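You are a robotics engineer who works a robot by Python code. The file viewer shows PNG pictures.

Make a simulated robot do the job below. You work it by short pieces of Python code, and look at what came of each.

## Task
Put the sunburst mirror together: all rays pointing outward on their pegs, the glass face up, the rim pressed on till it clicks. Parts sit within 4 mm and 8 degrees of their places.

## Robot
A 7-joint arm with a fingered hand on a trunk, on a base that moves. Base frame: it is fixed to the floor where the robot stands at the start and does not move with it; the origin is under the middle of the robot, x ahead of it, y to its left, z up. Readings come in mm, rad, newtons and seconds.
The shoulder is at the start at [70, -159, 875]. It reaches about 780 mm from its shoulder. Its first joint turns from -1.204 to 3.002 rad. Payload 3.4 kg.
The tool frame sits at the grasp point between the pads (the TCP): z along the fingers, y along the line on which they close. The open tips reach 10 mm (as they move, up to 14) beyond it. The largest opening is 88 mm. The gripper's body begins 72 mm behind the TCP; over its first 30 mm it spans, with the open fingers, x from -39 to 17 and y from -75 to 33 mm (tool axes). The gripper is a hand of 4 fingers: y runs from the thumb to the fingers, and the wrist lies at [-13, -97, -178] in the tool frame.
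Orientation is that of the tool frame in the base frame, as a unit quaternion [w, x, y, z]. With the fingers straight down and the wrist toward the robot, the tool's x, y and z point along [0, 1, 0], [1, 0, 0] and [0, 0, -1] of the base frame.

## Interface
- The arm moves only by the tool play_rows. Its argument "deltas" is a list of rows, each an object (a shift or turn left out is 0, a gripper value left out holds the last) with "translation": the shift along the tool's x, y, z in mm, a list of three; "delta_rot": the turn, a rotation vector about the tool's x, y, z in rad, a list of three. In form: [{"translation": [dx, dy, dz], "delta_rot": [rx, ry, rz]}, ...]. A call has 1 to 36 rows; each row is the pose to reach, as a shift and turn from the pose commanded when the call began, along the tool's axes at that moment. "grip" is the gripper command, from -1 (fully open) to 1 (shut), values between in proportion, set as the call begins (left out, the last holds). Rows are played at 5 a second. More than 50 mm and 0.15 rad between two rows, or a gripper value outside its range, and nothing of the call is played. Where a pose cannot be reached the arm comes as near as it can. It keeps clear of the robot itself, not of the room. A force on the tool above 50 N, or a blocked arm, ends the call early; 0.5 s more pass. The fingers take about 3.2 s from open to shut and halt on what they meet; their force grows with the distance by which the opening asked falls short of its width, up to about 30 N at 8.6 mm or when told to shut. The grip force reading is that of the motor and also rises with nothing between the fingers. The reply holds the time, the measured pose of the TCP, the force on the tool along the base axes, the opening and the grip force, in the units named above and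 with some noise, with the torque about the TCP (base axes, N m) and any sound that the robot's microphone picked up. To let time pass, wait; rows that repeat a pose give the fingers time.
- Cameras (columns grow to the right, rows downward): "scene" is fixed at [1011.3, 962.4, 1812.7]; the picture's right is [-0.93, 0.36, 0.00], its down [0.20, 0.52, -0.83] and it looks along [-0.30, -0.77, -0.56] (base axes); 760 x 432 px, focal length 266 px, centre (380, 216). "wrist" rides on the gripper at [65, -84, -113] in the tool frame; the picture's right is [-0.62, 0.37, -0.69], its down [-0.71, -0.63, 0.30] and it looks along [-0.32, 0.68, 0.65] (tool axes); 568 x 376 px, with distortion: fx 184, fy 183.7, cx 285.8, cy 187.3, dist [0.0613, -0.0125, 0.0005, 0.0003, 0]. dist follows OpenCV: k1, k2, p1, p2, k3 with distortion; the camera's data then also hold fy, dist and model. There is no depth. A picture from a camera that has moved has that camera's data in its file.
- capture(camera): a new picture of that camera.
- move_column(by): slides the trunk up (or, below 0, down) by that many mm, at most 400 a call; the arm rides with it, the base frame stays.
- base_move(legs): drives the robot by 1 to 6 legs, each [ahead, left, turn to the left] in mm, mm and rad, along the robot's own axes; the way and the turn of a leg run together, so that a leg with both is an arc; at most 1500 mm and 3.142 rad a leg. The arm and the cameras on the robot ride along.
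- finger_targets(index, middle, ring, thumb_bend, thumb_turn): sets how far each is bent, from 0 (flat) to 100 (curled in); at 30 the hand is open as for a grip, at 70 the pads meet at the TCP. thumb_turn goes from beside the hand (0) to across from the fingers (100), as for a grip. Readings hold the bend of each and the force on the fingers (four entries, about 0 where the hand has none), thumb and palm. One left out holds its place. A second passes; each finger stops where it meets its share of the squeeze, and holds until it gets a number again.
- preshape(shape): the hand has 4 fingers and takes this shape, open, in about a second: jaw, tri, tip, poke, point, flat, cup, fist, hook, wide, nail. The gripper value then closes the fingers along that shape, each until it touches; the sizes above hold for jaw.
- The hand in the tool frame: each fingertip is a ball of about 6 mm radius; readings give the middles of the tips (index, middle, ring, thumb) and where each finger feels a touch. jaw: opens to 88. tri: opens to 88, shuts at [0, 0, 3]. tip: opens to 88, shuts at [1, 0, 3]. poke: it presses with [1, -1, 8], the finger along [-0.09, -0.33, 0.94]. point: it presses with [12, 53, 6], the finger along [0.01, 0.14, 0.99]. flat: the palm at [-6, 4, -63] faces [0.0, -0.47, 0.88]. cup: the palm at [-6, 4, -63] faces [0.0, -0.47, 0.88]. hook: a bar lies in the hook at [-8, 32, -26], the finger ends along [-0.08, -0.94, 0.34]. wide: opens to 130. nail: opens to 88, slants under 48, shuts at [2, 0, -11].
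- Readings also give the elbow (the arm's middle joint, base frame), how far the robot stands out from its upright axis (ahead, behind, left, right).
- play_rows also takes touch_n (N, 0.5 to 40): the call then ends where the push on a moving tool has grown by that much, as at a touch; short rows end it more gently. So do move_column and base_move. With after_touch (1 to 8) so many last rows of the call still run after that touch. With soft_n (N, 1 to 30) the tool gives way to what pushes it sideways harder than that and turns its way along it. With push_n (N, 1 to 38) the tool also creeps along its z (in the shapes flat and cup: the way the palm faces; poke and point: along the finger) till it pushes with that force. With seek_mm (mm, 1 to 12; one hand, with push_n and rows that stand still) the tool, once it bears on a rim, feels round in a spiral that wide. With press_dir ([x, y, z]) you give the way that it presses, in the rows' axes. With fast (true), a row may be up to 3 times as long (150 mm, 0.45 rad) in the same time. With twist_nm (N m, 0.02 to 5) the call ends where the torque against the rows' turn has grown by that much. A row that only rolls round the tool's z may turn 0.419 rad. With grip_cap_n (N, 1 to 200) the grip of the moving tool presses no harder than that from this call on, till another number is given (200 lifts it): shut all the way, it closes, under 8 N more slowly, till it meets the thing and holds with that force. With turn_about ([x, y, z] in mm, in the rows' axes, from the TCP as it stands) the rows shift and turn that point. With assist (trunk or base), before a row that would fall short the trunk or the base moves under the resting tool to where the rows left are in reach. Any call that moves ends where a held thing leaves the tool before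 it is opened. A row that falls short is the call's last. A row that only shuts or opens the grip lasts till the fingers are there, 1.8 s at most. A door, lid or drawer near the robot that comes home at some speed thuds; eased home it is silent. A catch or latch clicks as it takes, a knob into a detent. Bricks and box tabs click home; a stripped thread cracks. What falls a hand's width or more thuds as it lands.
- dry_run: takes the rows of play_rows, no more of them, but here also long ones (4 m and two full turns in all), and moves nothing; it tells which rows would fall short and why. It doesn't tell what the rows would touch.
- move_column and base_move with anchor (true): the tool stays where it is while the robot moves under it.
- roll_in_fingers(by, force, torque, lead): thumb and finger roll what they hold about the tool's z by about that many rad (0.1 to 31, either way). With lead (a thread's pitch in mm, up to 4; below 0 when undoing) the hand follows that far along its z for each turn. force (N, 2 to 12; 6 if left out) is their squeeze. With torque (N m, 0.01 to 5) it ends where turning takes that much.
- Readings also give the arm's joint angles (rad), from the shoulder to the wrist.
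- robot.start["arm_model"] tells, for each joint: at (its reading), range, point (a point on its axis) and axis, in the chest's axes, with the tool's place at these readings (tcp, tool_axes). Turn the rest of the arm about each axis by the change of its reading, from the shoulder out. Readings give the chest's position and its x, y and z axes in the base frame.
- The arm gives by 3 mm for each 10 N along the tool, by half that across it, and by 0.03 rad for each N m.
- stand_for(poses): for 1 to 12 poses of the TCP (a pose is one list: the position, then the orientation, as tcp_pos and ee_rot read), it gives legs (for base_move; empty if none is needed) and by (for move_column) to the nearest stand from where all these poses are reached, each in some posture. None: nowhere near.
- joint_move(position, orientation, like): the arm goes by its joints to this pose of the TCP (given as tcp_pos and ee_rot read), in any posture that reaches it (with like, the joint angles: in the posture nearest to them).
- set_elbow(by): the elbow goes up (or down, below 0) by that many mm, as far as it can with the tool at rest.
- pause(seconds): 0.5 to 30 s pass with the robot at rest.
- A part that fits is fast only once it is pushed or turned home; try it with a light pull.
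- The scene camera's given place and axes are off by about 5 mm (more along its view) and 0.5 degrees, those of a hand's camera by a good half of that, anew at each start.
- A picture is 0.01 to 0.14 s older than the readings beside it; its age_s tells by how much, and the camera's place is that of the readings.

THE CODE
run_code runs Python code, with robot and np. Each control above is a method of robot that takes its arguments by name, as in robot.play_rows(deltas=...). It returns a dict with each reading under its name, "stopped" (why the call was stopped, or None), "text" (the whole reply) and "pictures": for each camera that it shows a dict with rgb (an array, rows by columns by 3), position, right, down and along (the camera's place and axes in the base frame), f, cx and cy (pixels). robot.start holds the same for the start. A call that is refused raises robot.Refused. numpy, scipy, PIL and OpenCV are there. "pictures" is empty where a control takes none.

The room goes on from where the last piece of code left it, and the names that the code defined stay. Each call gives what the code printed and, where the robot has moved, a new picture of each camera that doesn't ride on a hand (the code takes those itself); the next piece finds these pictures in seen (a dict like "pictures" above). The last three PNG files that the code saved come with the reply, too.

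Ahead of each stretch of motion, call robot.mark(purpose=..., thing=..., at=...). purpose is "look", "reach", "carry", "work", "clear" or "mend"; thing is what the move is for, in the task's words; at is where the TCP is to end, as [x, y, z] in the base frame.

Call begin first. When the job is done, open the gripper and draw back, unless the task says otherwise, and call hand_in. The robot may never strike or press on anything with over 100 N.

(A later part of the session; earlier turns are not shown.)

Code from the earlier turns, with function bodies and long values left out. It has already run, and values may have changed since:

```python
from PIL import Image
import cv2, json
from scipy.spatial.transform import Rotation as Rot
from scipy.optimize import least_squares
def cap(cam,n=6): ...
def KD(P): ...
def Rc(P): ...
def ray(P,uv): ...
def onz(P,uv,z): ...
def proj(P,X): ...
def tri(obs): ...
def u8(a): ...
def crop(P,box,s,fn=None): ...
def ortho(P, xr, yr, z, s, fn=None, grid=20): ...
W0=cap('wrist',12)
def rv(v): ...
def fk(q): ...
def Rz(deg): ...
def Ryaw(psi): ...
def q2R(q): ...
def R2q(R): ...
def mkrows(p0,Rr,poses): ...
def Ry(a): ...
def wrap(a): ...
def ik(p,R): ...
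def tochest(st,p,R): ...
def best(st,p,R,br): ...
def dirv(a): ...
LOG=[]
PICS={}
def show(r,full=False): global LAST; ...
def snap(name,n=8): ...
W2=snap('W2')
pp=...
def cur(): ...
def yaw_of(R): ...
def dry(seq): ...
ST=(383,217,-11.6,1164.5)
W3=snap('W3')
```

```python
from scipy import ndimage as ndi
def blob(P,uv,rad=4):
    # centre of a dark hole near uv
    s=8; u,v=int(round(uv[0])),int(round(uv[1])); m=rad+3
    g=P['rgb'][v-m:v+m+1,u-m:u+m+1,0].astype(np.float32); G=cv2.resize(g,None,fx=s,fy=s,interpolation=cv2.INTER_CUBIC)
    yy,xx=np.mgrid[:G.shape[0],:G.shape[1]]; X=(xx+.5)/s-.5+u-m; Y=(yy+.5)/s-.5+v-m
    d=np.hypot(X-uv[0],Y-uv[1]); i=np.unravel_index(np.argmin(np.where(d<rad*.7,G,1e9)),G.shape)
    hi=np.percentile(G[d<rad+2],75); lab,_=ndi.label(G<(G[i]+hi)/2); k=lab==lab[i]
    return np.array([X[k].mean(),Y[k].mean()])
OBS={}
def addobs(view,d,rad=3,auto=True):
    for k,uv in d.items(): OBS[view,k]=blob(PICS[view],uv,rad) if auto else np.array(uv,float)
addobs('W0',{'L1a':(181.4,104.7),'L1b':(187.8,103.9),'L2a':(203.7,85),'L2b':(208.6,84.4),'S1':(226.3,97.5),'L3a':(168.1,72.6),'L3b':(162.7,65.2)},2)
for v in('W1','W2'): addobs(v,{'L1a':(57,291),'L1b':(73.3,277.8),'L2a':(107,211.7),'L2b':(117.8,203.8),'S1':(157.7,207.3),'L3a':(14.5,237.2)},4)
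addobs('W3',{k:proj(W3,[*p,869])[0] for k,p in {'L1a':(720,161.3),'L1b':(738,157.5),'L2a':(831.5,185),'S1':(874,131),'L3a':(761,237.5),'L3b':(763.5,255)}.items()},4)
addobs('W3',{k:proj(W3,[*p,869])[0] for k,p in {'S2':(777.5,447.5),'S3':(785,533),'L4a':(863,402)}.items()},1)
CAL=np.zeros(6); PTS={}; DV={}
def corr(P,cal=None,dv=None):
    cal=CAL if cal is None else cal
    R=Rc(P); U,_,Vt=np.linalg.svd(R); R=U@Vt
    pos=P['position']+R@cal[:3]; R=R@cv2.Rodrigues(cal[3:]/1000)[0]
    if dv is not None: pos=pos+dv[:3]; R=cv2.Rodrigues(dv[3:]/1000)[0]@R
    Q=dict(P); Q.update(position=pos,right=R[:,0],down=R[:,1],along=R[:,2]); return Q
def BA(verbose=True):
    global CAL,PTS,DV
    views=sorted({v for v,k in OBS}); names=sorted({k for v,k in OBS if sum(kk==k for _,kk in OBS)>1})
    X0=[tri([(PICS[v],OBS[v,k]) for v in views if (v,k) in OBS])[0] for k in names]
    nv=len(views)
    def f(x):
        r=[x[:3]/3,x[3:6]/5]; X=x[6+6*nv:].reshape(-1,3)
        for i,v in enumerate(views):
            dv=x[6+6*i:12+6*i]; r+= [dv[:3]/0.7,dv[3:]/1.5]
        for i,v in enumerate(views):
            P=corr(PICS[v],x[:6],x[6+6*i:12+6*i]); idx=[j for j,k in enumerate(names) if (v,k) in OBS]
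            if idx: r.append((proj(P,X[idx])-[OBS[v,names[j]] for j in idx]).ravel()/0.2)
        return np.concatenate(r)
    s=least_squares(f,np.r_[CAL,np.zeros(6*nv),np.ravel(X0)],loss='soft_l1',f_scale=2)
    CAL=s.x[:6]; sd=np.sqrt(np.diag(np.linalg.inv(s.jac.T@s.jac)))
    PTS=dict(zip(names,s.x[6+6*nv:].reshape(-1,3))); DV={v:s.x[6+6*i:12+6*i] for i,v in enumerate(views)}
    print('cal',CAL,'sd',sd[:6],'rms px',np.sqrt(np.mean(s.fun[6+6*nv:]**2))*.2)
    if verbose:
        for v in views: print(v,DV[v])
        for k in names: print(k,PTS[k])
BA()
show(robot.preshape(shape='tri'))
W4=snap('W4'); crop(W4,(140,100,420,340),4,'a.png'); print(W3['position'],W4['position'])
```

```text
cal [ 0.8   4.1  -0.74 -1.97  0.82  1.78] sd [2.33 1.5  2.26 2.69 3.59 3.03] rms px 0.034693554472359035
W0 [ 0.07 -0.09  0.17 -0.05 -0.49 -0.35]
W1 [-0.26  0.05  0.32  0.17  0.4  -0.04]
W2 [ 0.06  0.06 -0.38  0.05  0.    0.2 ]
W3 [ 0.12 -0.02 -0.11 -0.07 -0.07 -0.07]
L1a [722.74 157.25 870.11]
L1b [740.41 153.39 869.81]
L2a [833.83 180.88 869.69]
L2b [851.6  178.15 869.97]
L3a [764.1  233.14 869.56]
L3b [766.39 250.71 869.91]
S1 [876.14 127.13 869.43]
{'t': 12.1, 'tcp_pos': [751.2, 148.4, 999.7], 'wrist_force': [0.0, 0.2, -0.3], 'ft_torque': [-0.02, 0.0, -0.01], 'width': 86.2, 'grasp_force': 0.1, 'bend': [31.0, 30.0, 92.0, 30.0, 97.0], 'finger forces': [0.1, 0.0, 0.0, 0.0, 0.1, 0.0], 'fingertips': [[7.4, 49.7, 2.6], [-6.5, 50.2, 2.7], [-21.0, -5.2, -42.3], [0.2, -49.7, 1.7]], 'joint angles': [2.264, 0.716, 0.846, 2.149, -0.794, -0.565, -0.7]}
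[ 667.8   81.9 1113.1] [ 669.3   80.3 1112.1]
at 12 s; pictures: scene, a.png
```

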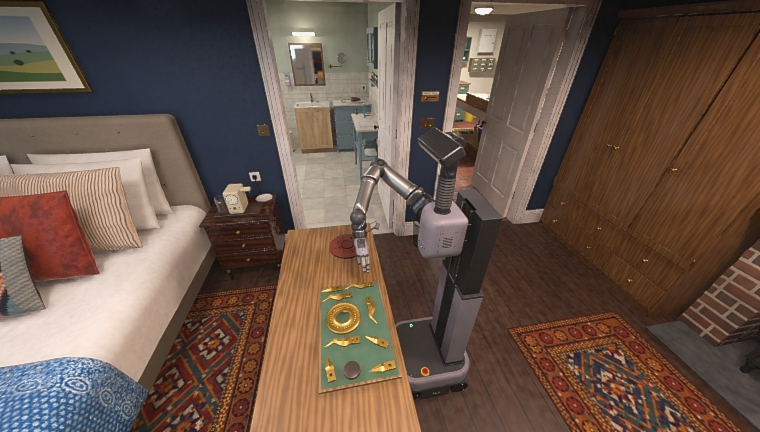

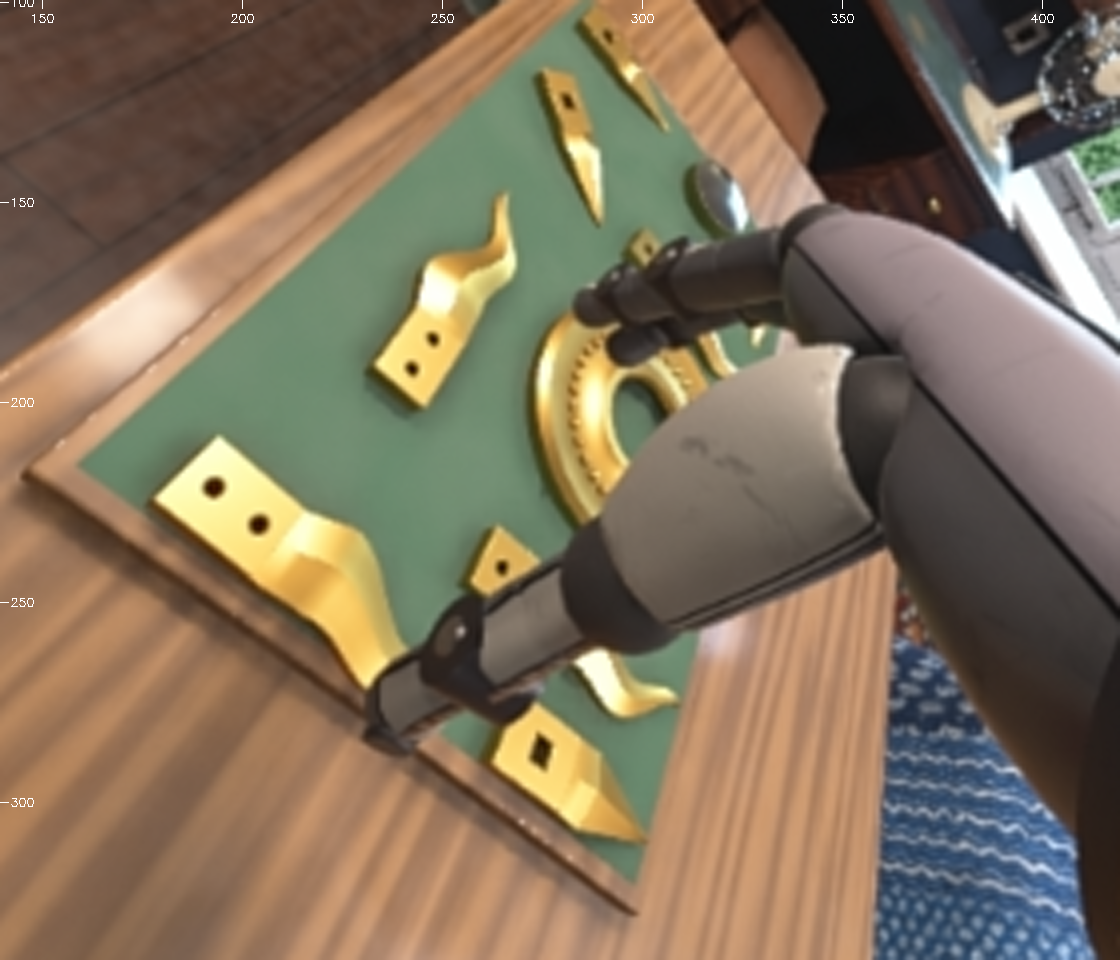

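```python
W0['last']={k:v for k,v in robot.start.items() if k!='pictures'}
ms=[];Rs=[]
for k,P in PICS.items():
    R=q2R(P['last']['ee_rot']); ms.append(R.T@(P['position']-P['last']['tcp_pos'])); Rs.append(R.T@Rc(P))
MR=Rot.from_matrix(Rs).mean().as_matrix(); print(np.array(ms),np.mean(ms,0)); print(Rot.from_matrix([MR.T@r for r in Rs]).as_rotvec()*1000)
MP=np.array([65,-84,-113.])
def fixpose(P):
    P.setdefault('raw',(P['position'].copy(),Rc(P).copy()))
    R=Rot.from_matrix([q2R(P['last']['ee_rot']),P['raw'][1]@MR.T]).mean().as_matrix(); C=R@MR
    P.update(tR=R,tp=np.array(P['last']['tcp_pos'],float),position=P['last']['tcp_pos']+R@MP,right=C[:,0],down=C[:,1],along=C[:,2])
for P in PICS.values(): fixpose(P)
def snap(name,n=8):
    P=cap('wrist',n); P['last']=LOG[-1]; fixpose(P); PICS[name]=P; return P
addobs('W4',{k:OBS['W3',k] for k in('L1a','L1b','L2a','S1','L3a','L3b')},4)
BA()
def V(n): return corr(PICS[n],None,DV.get(n))
def overlay(P,box,s,fn,pts=(),lines=(),tips=True):
    im=crop(P,box,s); T=lambda uv:tuple(int(round(a)) for a in ((np.array(uv)-box[:2]+.5)*s))
    if tips:
        for t in P['last']['fingertips']:
            X=P['tp']+P['tR']@t; d=X-P['position']; d/=np.linalg.norm(d); a=np.cross(d,[0,0,1]); a/=np.linalg.norm(a); b=np.cross(d,a)
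            c=proj(P,[X+6*(a*np.cos(w)+b*np.sin(w)) for w in np.linspace(0,6.283,25)]); cv2.polylines(im,[np.array([T(u) for u in c])],False,(0,255,255),1)
    for X in pts: cv2.drawMarker(im,T(proj(P,X)[0]),(0,255,0),0,9,1)
    for L in lines: cv2.polylines(im,[np.array([T(u) for u in proj(P,L)])],False,(0,120,255),1)
    Image.fromarray(im).save(fn)
overlay(V('W4'),(215,140,315,300),7,'a.png'); overlay(V('W4'),(140,195,230,270),12,'b.png'); overlay(V('W4'),(250,265,320,335),14,'c.png')
```

```text
[[  64.9   -84.4  -112.9 ]
 [  65.8   -84.84 -113.39]
 [  65.42  -84.38 -114.77]
 [  67.35  -82.95 -113.2 ]
 [  65.94  -83.64 -112.4 ]] [  65.88  -84.04 -113.33]
[[ 0.48 -1.34  1.48]
 [ 0.48  0.59 -0.3 ]
 [ 1.79  1.77  0.22]
 [-1.91 -1.65  0.31]
 [-0.83  0.63 -1.71]]
cal [ 1.05  2.8  -0.11 -2.46  0.1   2.47] sd [2.3  1.41 2.21 2.64 3.46 2.96] rms px 0.03291980885723049
W0 [ 0.18 -0.09  0.15 -0.08 -0.6  -0.41]
W1 [-0.52  0.18  0.05  0.39  1.02 -0.02]
W2 [ 0.23 -0.09  0.13 -0.16 -0.51  0.11]
W3 [-0.06  0.04 -0.19 -0.01  0.25 -0.3 ]
W4 [ 0.13 -0.04 -0.14 -0.14 -0.2   0.33]
L1a [724.08 157.31 870.86]
L1b [741.68 153.45 870.6 ]
L2a [834.72 180.73 870.55]
L2b [852.38 178.   870.92]
L3a [765.32 232.91 870.35]
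L3b [767.86 250.72 870.36]
S1 [876.77 127.14 870.32]
at 12 s; pictures: a.png, b.png, c.png
```

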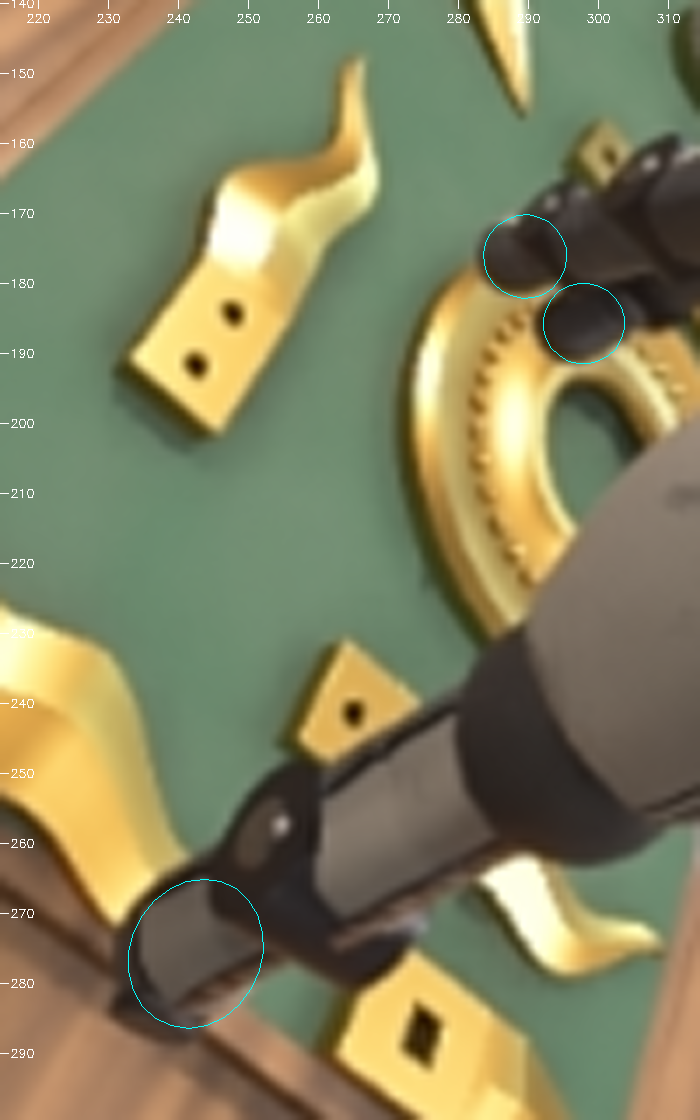

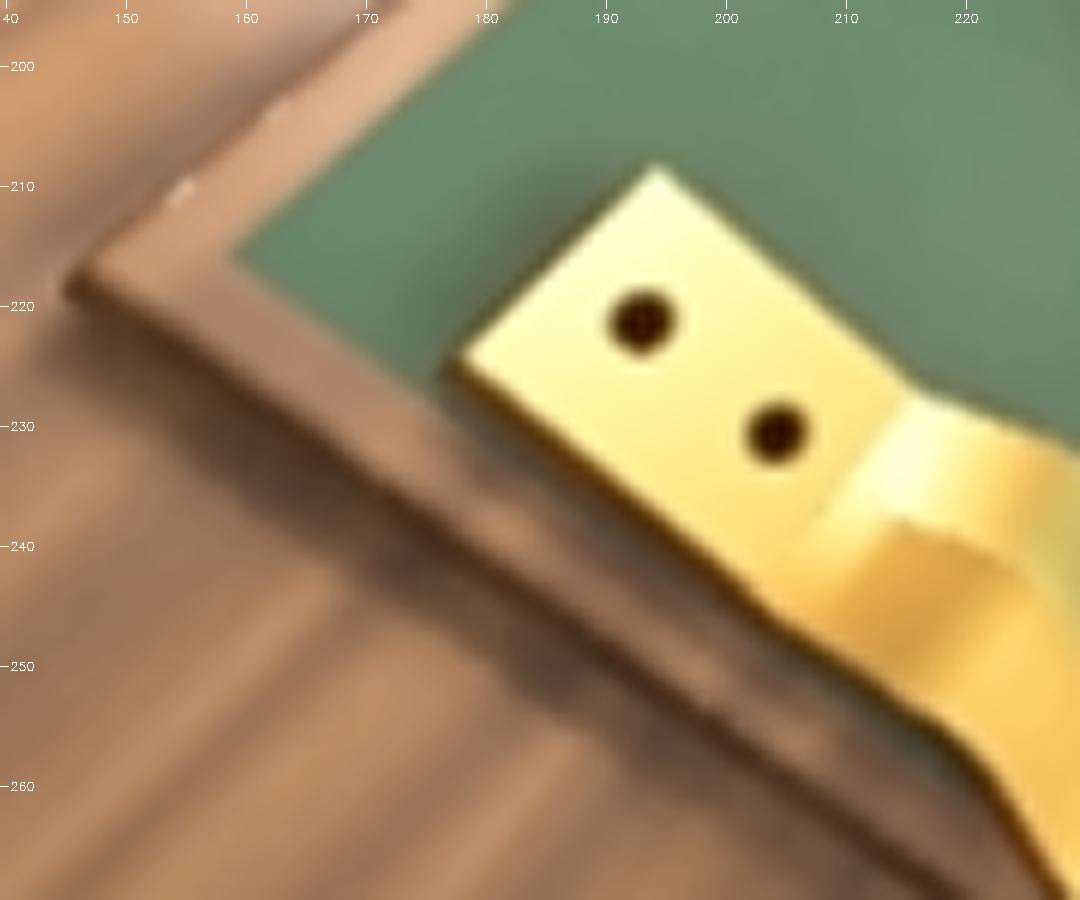

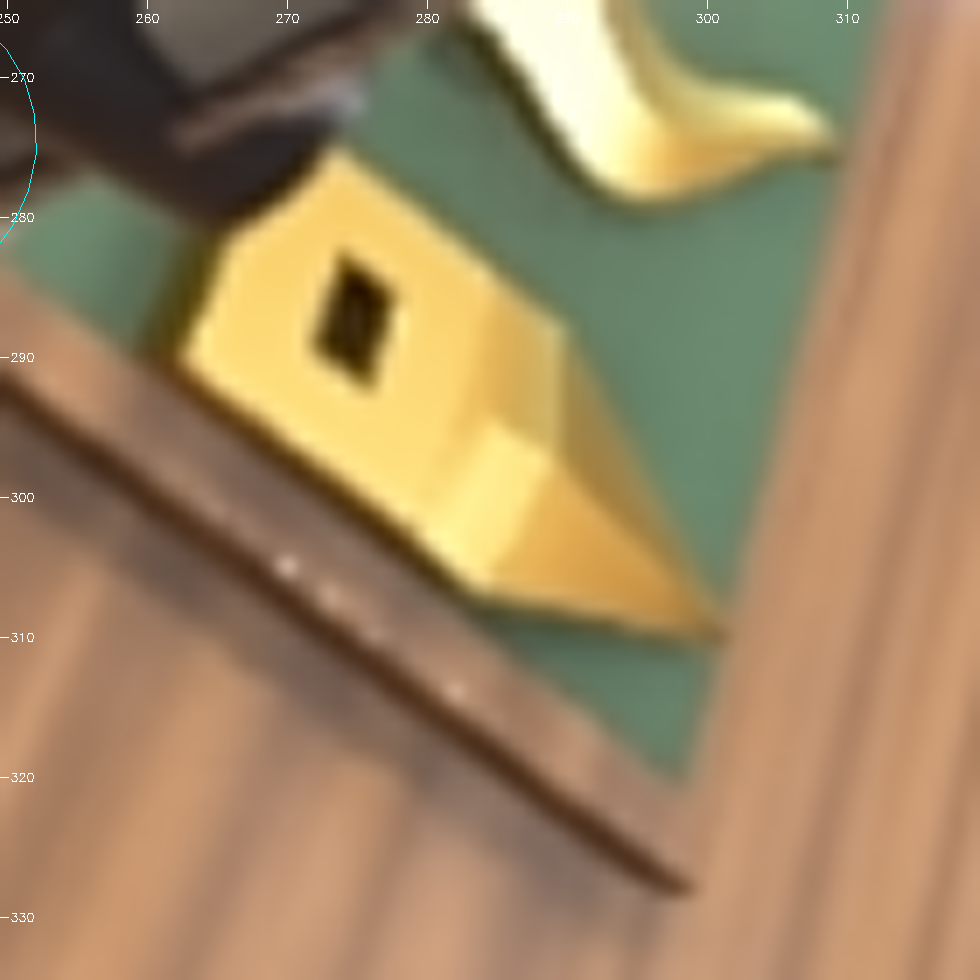

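```python
for k,o in {'outer':[('W2',(38,330.5)),('W4',(146.3,216.8))],'inner':[('W2',(40,322.3)),('W4',(158.3,215.6))],'innerfar':[('W2',(190.5,188.3)),('W4',(298.5,321.3))],'L3tip':[('W0',(123,22.5)),('W4',(265.8,147.5))],'L2tip':[('W2',(161.5,165)),('W4',(309.5,274.7))],'c1':[('W2',(37,293.5)),('W4',(194.3,207.7))],'c2':[('W2',(57.5,304.3)),('W4',(177.3,224.2))],'ridge':[('W2',(97,255)),('W4',(220,240))]}.items():
    print(k,*tri([(V(v),uv) for v,uv in o]))
from scipy.spatial.transform import Slerp
def asR(b): return Ryaw(b) if np.isscalar(b) else b
def path(way,vmax=42,wmax=0.135,blend=25,start=None):
    # way: [(pos, yaw or R)...] -> smooth eased rows from the present pose
    p,R=start or cur(); P=[p]+[np.array(w[0],float) for w in way]; RR=[R]+[asR(w[1]) for w in way]
    L=[max(np.linalg.norm(P[i+1]-P[i])/vmax,Rot.from_matrix(RR[i].T@RR[i+1]).magnitude()/wmax,1e-3) for i in range(len(way))]
    T=np.r_[0,np.cumsum(L)]; sl=Slerp(T,Rot.from_matrix(RR)); P=np.array(P)
    n=2
    while True:
        v=np.minimum(1,np.minimum((np.arange(n)+1)/2.5,(n-np.arange(n))/3.))
        if v.sum()>=T[-1]: break
        n+=1
    ts=np.minimum(np.cumsum(v)/v.sum()*T[-1],T[-1]); out=[]
    for t in ts:
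        h=min(blend/vmax,t,T[-1]-t); tt=np.linspace(t-h,t+h,9)
        out.append((np.array([np.interp(tt,T,P[:,k]).mean() for k in range(3)]),sl(t).as_matrix()))
    return out
def go(way,grip=None,vmax=42,wmax=0.135,blend=25,**kw):
    ps=path(way,vmax,wmax,blend); p,R=cur()
    if grip is not None: kw['grip']=grip
    r=robot.play_rows(deltas=mkrows(p,R,ps),**kw); show(r); p,R=cur(); print('yaw %.1f'%yaw_of(R),'z',R[:,2]*100); return r
def gw(w): return 1-2*w/87.
robot.mark(purpose='reach',thing='first long ray',at=[742,153,873])
go([([741.7,153.5,900],77.6)],grip=gw(42),vmax=22)
P=snap('W5'); overlay(V('W5'),(180,150,340,310),7,'a.png',pts=[PTS['L1a'],PTS['L1b']])
```

```text
outer [682.1  143.68 857.63] [array([ 0.02, -0.01]), array([-0.01, -0.01])]
inner [690.53 148.09 864.22] [array([-0.27,  0.14]), array([0.08, 0.17])]
innerfar [949.39  99.27 861.  ] [array([0.04, 0.01]), array([-0.01, -0.06])]
L3tip [772.27 355.09 864.47] [array([0.01, 0.05]), array([ 0.04, -0.02])]
L2tip [960.33 172.2  861.76] [array([-0.24, -0.04]), array([0.06, 0.25])]
c1 [716.9  171.93 872.46] [array([-0.75,  0.33]), array([0.18, 0.43])]
c2 [711.17 146.47 870.8 ] [array([-0.35,  0.16]), array([0.09, 0.24])]
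ridge [773.28 152.97 858.08] [array([-3.64,  1.01]), array([0.78, 2.7 ])]
{'t': 14.7, 'tcp_pos': [739.8, 154.9, 900.1], 'wrist_force': [-0.1, -0.2, -0.3], 'ft_torque': [-0.02, 0.0, 0.0], 'width': 42.0, 'grasp_force': 0.1, 'bend': [51.0, 51.0, 95.0, 51.0, 100.0], 'finger forces': [0.0, 0.0, 0.0, 0.1, 0.0, 0.0], 'fingertips': [[7.7, 27.3, 2.6], [-7.2, 27.7, 3.9], [-21.1, -6.0, -46.2], [0.2, -28.1, 3.1]], 'joint angles': [2.087, 0.579, 0.681, 2.145, -0.935, -0.267, -0.709], "joints allow a turn about the tool's z of": [1.047, -2.967]}
yaw 77.8 z [  -0.18    0.22 -100.  ]
at 15 s; pictures: scene, a.png
```

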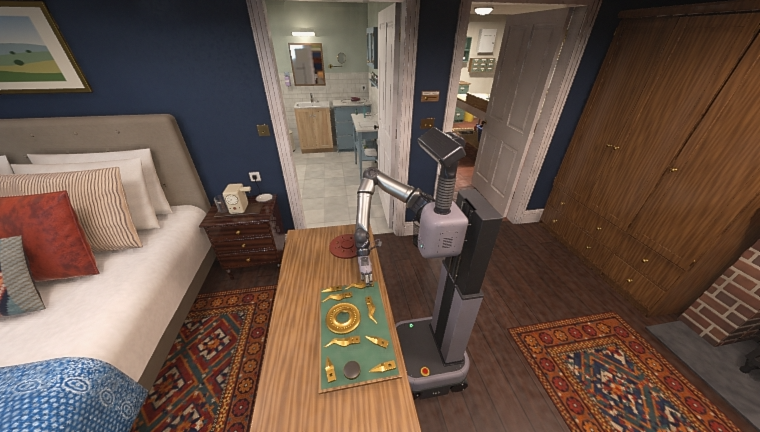

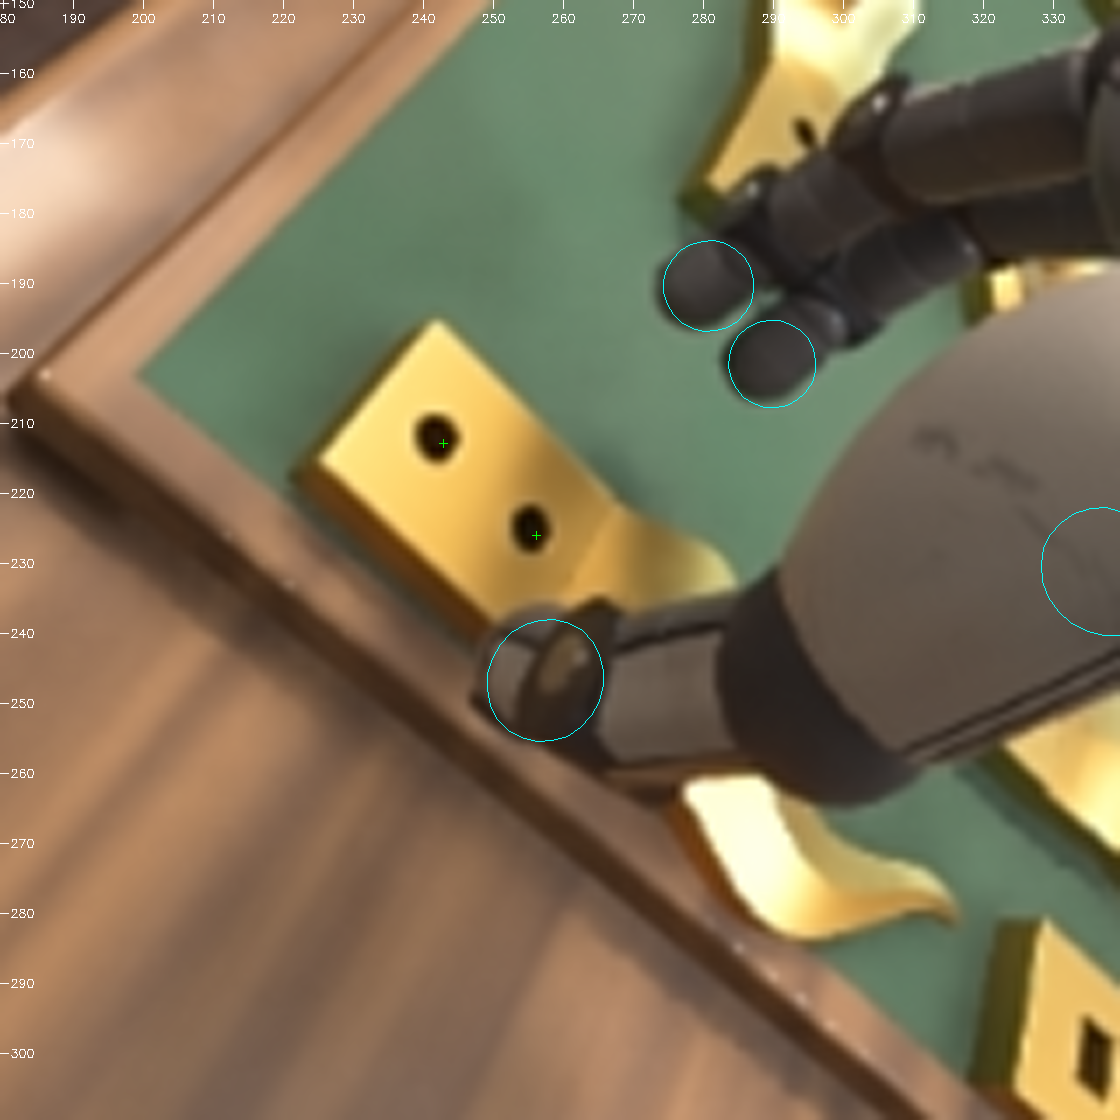

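```python
addobs('W5',{'L1a':(242,212),'L1b':(255.3,225),'S1':(336,300)},5)
BA()
P=V('W5')
def height(P,top,bot,z):
    X=onz(P,top,z); zs=np.arange(z-30,z+30,.1); e=np.linalg.norm(proj(P,np.c_[np.tile(X[:2],(len(zs),1)),zs])-bot,axis=1); return X,zs[e.argmin()],e.min()
print(height(P,(224.5,215.5),(221,217.3),PTS['L1a'][2]),height(P,(329,280.7),(322,281.3),PTS['L1a'][2]))
print(tri([(V('W2'),(40,322.3)),(V('W4'),(158.3,215.6)),(P,(198,203))]),tri([(V('W2'),(38,330.5)),(V('W4'),(146.3,216.8)),(P,(184,203.5))]))
ortho(P,(690,900),(100,220),PTS['L1a'][2],5,'a.png',10)
dry([([742,153,873],77.6),([742,153,915],77.6),([820,-152,915],97),([820,-152,873],97)])
```

```text
cal [ 1.33  3.14  0.03 -2.18 -0.9   3.12] sd [2.3  1.37 2.2  2.58 3.27 2.9 ] rms px 0.033779081618648024
W0 [ 0.12 -0.11  0.1  -0.19 -0.38 -0.44]
W1 [-0.49  0.18  0.04  0.39  0.97 -0.08]
W2 [ 0.25 -0.09  0.11 -0.16 -0.56  0.05]
W3 [-0.3   0.12 -0.16  0.1   0.49 -0.24]
W4 [-0.11  0.04 -0.11 -0.03  0.04  0.4 ]
W5 [ 0.53 -0.14  0.02 -0.08 -0.31  0.02]
L1a [723.97 157.4  870.49]
L1b [741.57 153.53 870.34]
L2a [834.72 180.83 870.12]
L2b [852.4  178.1  870.51]
L3a [765.24 233.06 870.03]
L3b [767.76 250.83 870.1 ]
S1 [876.81 127.17 869.84]
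(array([711.08, 146.53, 870.49]), np.float64(864.1925087886278), np.float64(0.25513954622973856)) (array([860.12, 143.1 , 870.49]), np.float64(860.492508788627), np.float64(0.8548655474642636))
(array([690.18, 148.36, 862.14]), [array([-0.45,  0.11]), array([-0.41,  0.26]), array([0.5 , 0.09])]) (array([682.  , 143.73, 858.35]), [array([-0.03,  0.09]), array([ 0.25, -0.17]), array([-0.18,  0.25])])
every row is in reach
at 15 s; pictures: scene, a.png
```

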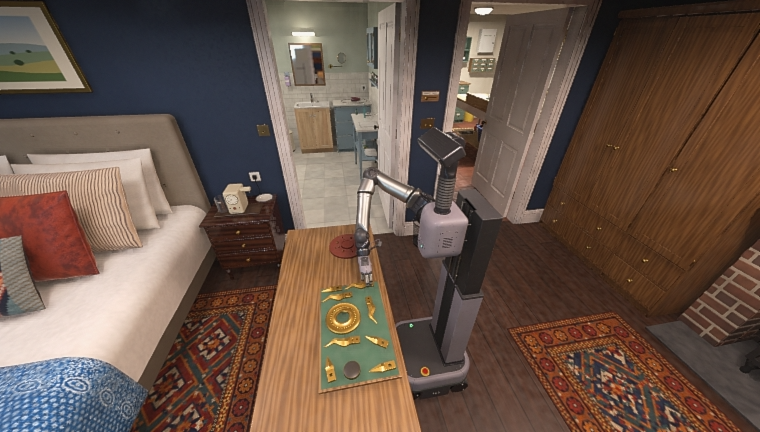

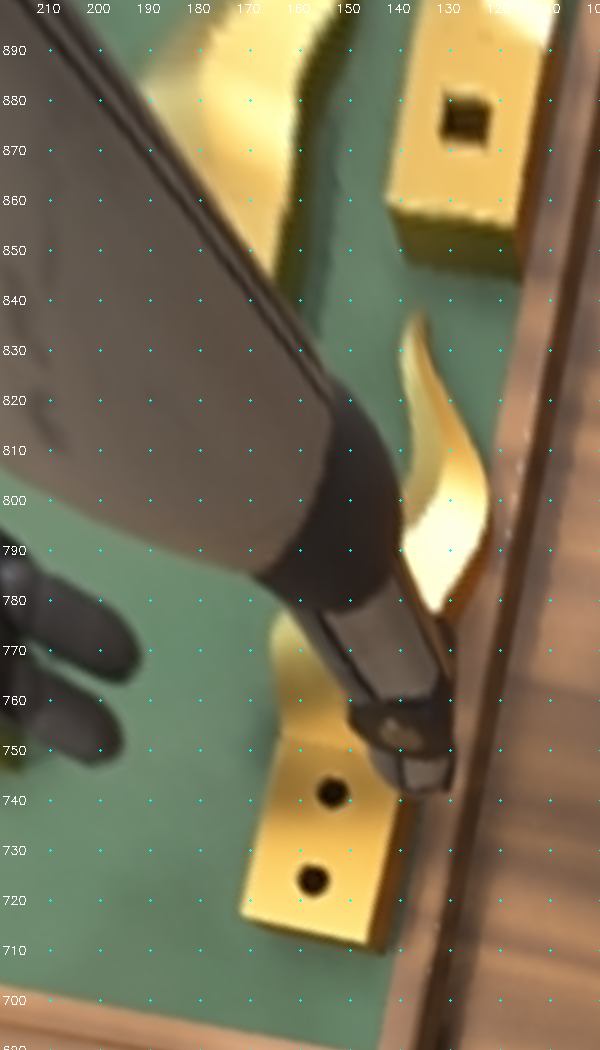

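```python
def rows_to(pts,R=None):
    p,Rr=cur(); return mkrows(p,Rr,[(np.array(a,float),Rr if R is None else asR(R)) for a in pts])
g=np.array([741.6,153.5])
r=robot.play_rows(deltas=rows_to([[*g,z] for z in (888,878,874,872.5,871.5,870.5,869.5,868.5)],77.6),touch_n=1.5,grip=gw(37)); show(r)
P=snap('W6'); overlay(corr(P),(210,140,340,290),7,'a.png',pts=[PTS['L1a'],PTS['L1b']])
```

```text
{'stopped': "stopped in row 6: the force on the tool changed by as much as was asked; the commanded pose now lies on the row's line, as far along as the tool got", 't': 16.9, 'tcp_pos': [742.1, 152.2, 871.3], 'wrist_force': [-0.5, 0.3, 1.5], 'ft_torque': [0.03, 0.01, 0.02], 'width': 37.2, 'grasp_force': 0.1, 'bend': [53.0, 53.0, 95.0, 53.0, 100.0], 'finger forces': [1.1, 0.2, 0.0, 0.1, 0.0, 0.0], 'fingertips': [[7.4, 23.2, 3.0], [-6.7, 25.5, 2.7], [-21.1, -6.1, -48.2], [-0.2, -25.7, 2.7]], 'touch': [[10.6, 25.6, 9.7], None, None, None], 'joint angles': [2.021, 0.539, 0.642, 2.107, -0.965, -0.194, -0.719], "joints allow a turn about the tool's z of": [1.047, -2.967], 'stopped in row 6': "the force on the tool changed by as much as was asked; the commanded pose now lies on the row's line, as far along as the tool got"}
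at 17 s; pictures: scene, a.png
```

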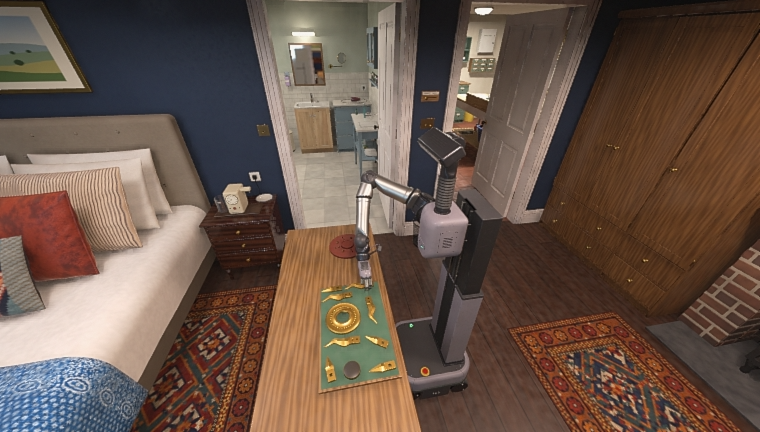

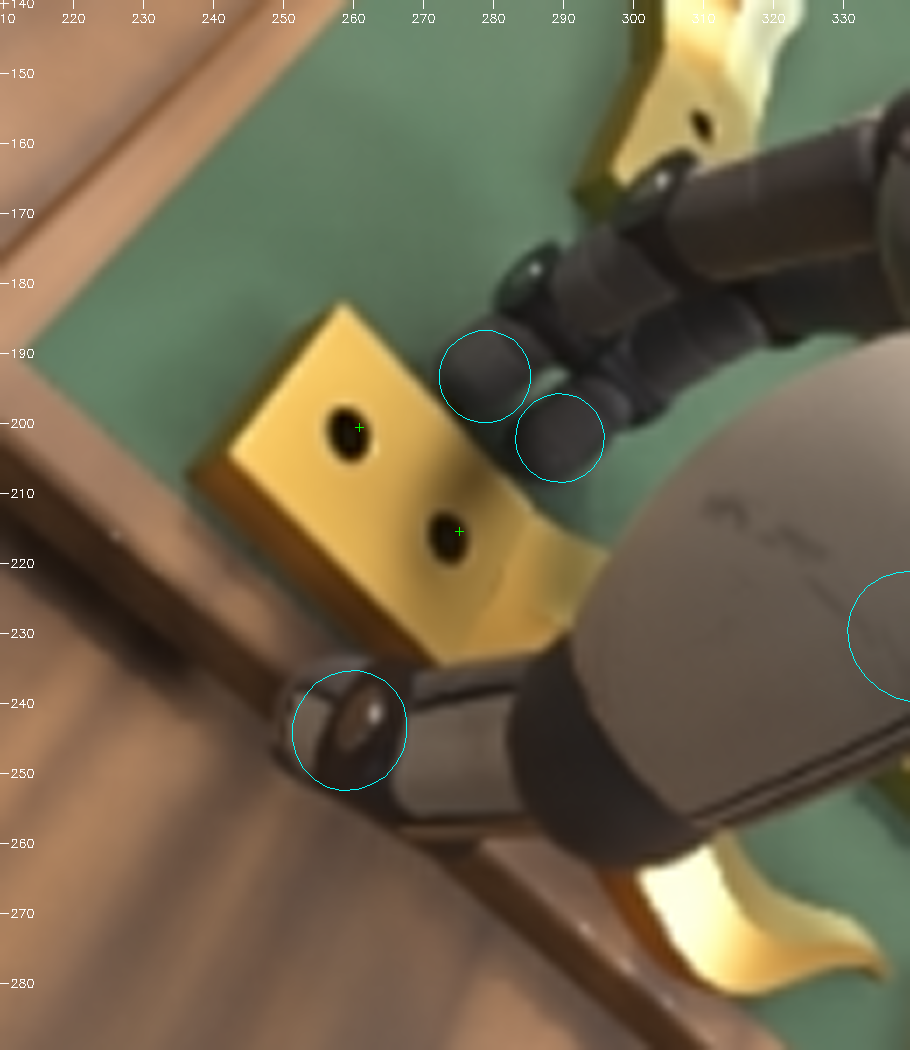

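```python
addobs('W6',{'L1a':(259.3,201.5),'L1b':(273.5,216.3)},6)
def drows(ds):
    p,R=cur(); return [{'translation':(R.T@np.array(d,float)).tolist()} for d in ds]
r=robot.play_rows(deltas=drows([[0,0,.5]]*4),grip=1,grip_cap_n=12); show(r)
P=snap('W7'); overlay(corr(P),(210,140,350,290),7,'a.png',pts=[PTS['L1a'],PTS['L1b']])
```

```text
{'t': 18.7, 'tcp_pos': [743.0, 153.8, 873.0], 'wrist_force': [0.6, 0.2, 0.0], 'mean force': [0.09, 0.24, -0.13], 'ft_torque': [0.01, 0.01, -0.01], 'width': 21.0, 'grasp_force': 12.2, 'bend': [61.0, 61.0, 100.0, 60.0, 100.0], 'finger forces': [5.6, 5.8, 0.0, 0.0, 11.2, 0.0], 'fingertips': [[7.1, 15.5, 3.4], [-8.1, 15.5, 3.1], [-20.7, -5.8, -51.4], [-0.2, -17.9, 2.3]], 'touch': [[6.5, 12.0, 2.9], [-7.3, 12.1, 2.6], None, [0.4, -14.5, 2.4]], 'joint angles': [2.025, 0.538, 0.642, 2.107, -0.963, -0.194, -0.716], "joints allow a turn about the tool's z of": [1.047, -2.967]}
at 19 s; pictures: scene, a.png
```

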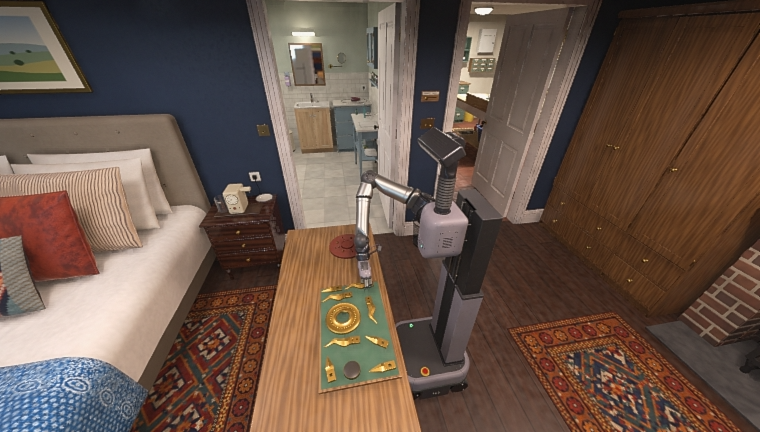

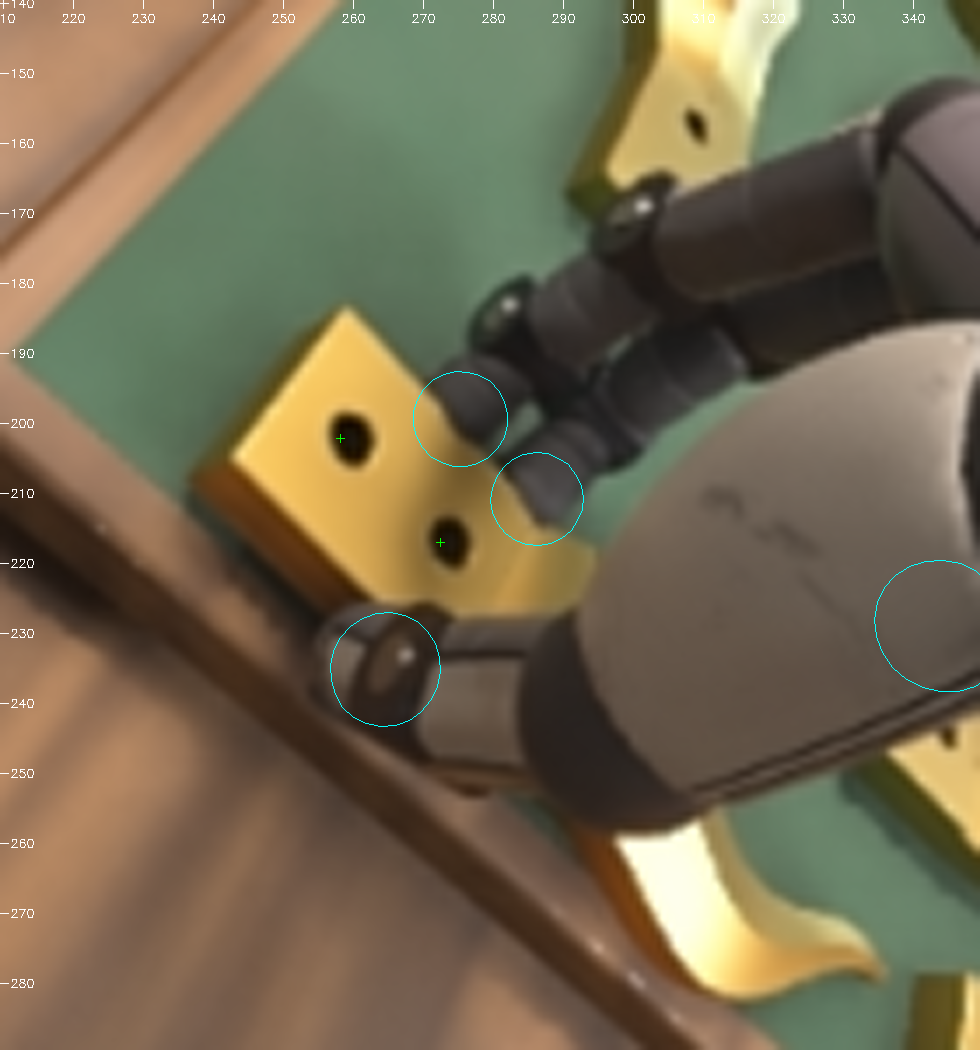

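```python
BA(False)
sq={'q52':((264.4,170.4),(237.2,294.6)),'q142':((254.4,188.7),(224.8,344.4)),'q232':((273.2,204.9),(258.2,345.1)),'q322':((281.2,186.2),(265.6,300))}
SQ={k:tri([(V('W0'),a),(V('W2'),b)])[0] for k,(a,b) in sq.items()}; print(SQ)
PC=np.mean(list(SQ.values()),0); print(PC,[(np.linalg.norm((v-PC)[:2]),np.degrees(np.arctan2(*(v-PC)[1::-1]))) for v in SQ.values()])
EST=[np.mean([LOG[-1]['tcp_pos'],np.array(LOG[-2]['tcp_pos'])+[0,0,.5]],0),Ryaw(77.6)]
def cur(): return EST[0].copy(),EST[1].copy()
def meas(): return np.array(LAST['tcp_pos'],float),q2R(LAST['ee_rot'])
def fuse(p,R,k=.35):
    pm,Rm=meas(); e=pm-p; w=Rot.from_matrix(Rm@R.T).as_rotvec()
    kk=np.where(np.abs(e)>3.5,1,k); EST[0]=p+kk*e; EST[1]=rv(w*(1 if np.linalg.norm(w)>.02 else .4))@R
    print('est',EST[0],'yaw %.1f'%yaw_of(EST[1]),'innov',e,w*1000)
def show(r,full=False):
    global LAST
    LAST=r; LOG.append({k:v for k,v in r.items() if k!='pictures'})
    if full: print(r['text']); return
    skip=('pictures','text','elbow','stands out','chest axes','chest position','trunk travel left (down, up)','robot x, y, heading','shape','ee_rot','bend','fingertips',"joints allow a turn about the tool's z of")
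    print({k:v for k,v in r.items() if k not in skip and v is not None and not k.startswith('stopped in')})
def play(ps,**kw):
    p,R=cur(); r=robot.play_rows(deltas=mkrows(p,R,ps),**kw); show(r)
    pe,Re=np.array(ps[-1][0],float),ps[-1][1]
    if r['stopped'] or 'push_n' in kw: pe[2]=r['tcp_pos'][2]
    fuse(pe,Re,.8 if ('seek_mm' in kw or 'soft_n' in kw) else .35); return r
def go(way,grip=None,vmax=42,wmax=0.135,blend=25,**kw):
    if grip is not None: kw['grip']=grip
    return play(path(way,vmax,wmax,blend),**kw)
T=PC+65*dirv(7.5)
robot.mark(purpose='carry',thing='first long ray',at=[T[0],T[1],873])
p,R=cur()
go([(p+[0,0,50],R),([T[0],T[1],925],97.5),([T[0],T[1],903],97.5)],vmax=36)
P=snap('W8'); overlay(corr(P),(140,90,360,300),5,'a.png',pts=list(SQ.values()))
```

```text
cal [ 1.53  2.93  0.33 -2.58 -1.96  3.11] sd [2.31 1.34 2.19 2.57 3.15 2.83] rms px 0.03957466296199977
{'q52': array([ 788.86, -109.9 ,  867.83]), 'q142': array([ 706.3 , -120.62,  868.53]), 'q232': array([ 716.94, -202.83,  867.93]), 'q322': array([ 799.42, -191.94,  867.54])}
[ 752.88 -156.32  867.96] [(np.float64(58.732218821885056), np.float64(52.22153074658066)), (np.float64(58.68995198897975), np.float64(142.53394716470595)), (np.float64(58.773378563343186), np.float64(-127.69521777373724)), (np.float64(58.604793669427565), np.float64(-37.42541845233828))]
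{'t': 21.8, 'tcp_pos': [819.1, -148.5, 906.4], 'wrist_force': [0.1, 0.0, -0.8], 'ft_torque': [-0.03, 0.02, 0.0], 'width': 20.7, 'grasp_force': 12.1, 'finger forces': [5.3, 5.7, 0.1, 0.0, 11.0, 0.1], 'touch': [[6.8, 11.8, 3.3], [-7.6, 11.9, 3.2], None, [0.1, -14.0, 1.3]], 'joint angles': [1.768, 0.873, 0.904, 1.094, -0.564, -1.391, -1.981]}
est [ 817.95 -148.07  904.19] yaw 97.4 innov [ 1.78 -0.66  3.4 ] [-3.99 -0.26 -2.82]
at 22 s; pictures: scene, a.png
```

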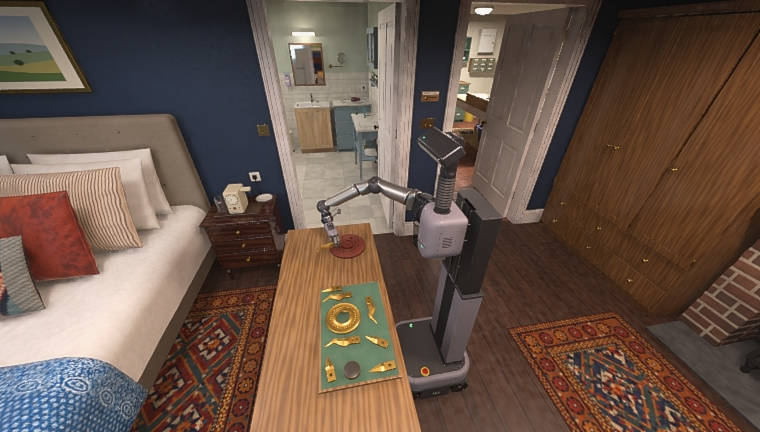

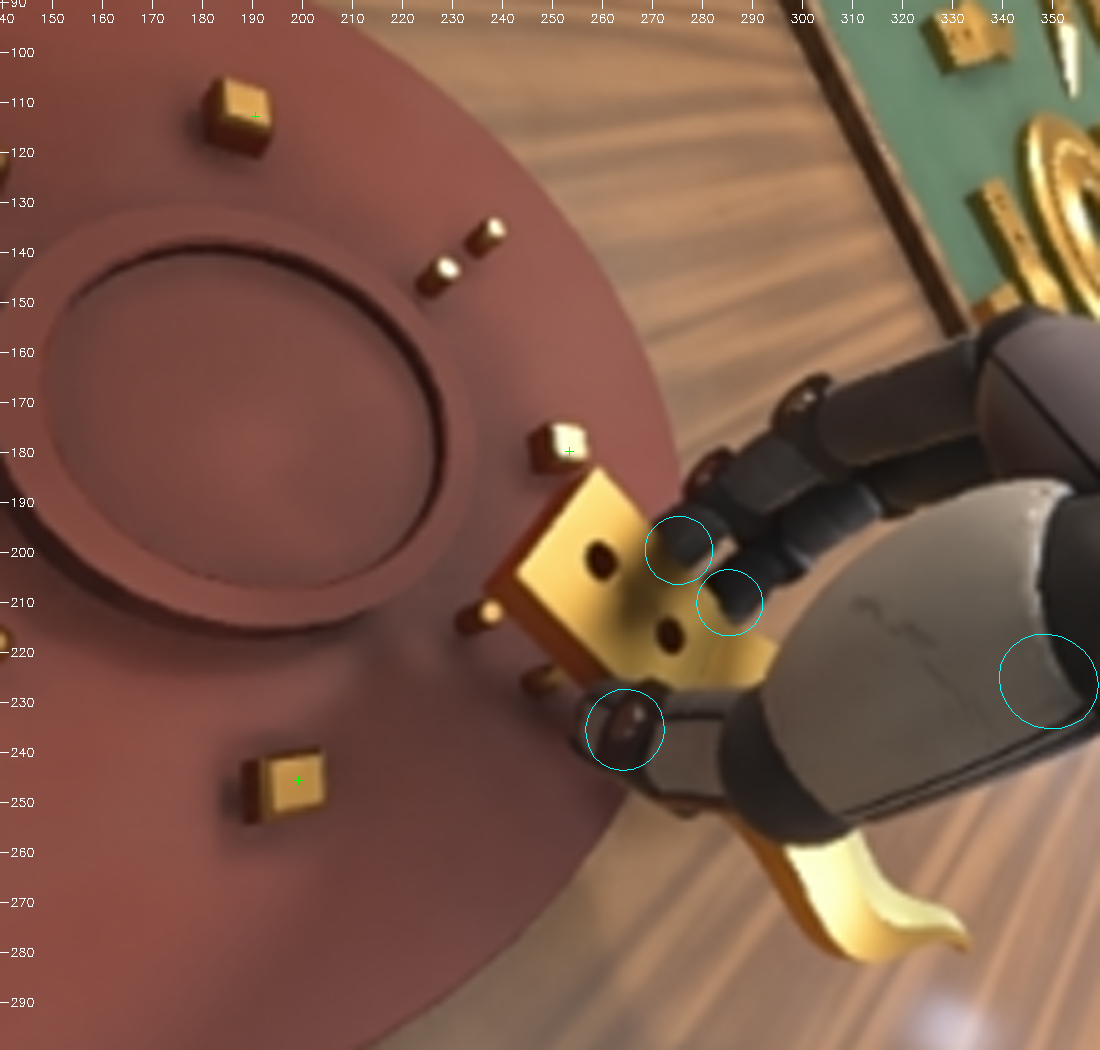

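```python
crop(P,(20,90,160,260),7,'a.png'); crop(P,(170,95,290,195),9,'b.png'); crop(P,(180,175,300,260),10,'c.png')
```

```text
at 22 s; pictures: a.png, b.png, c.png
```

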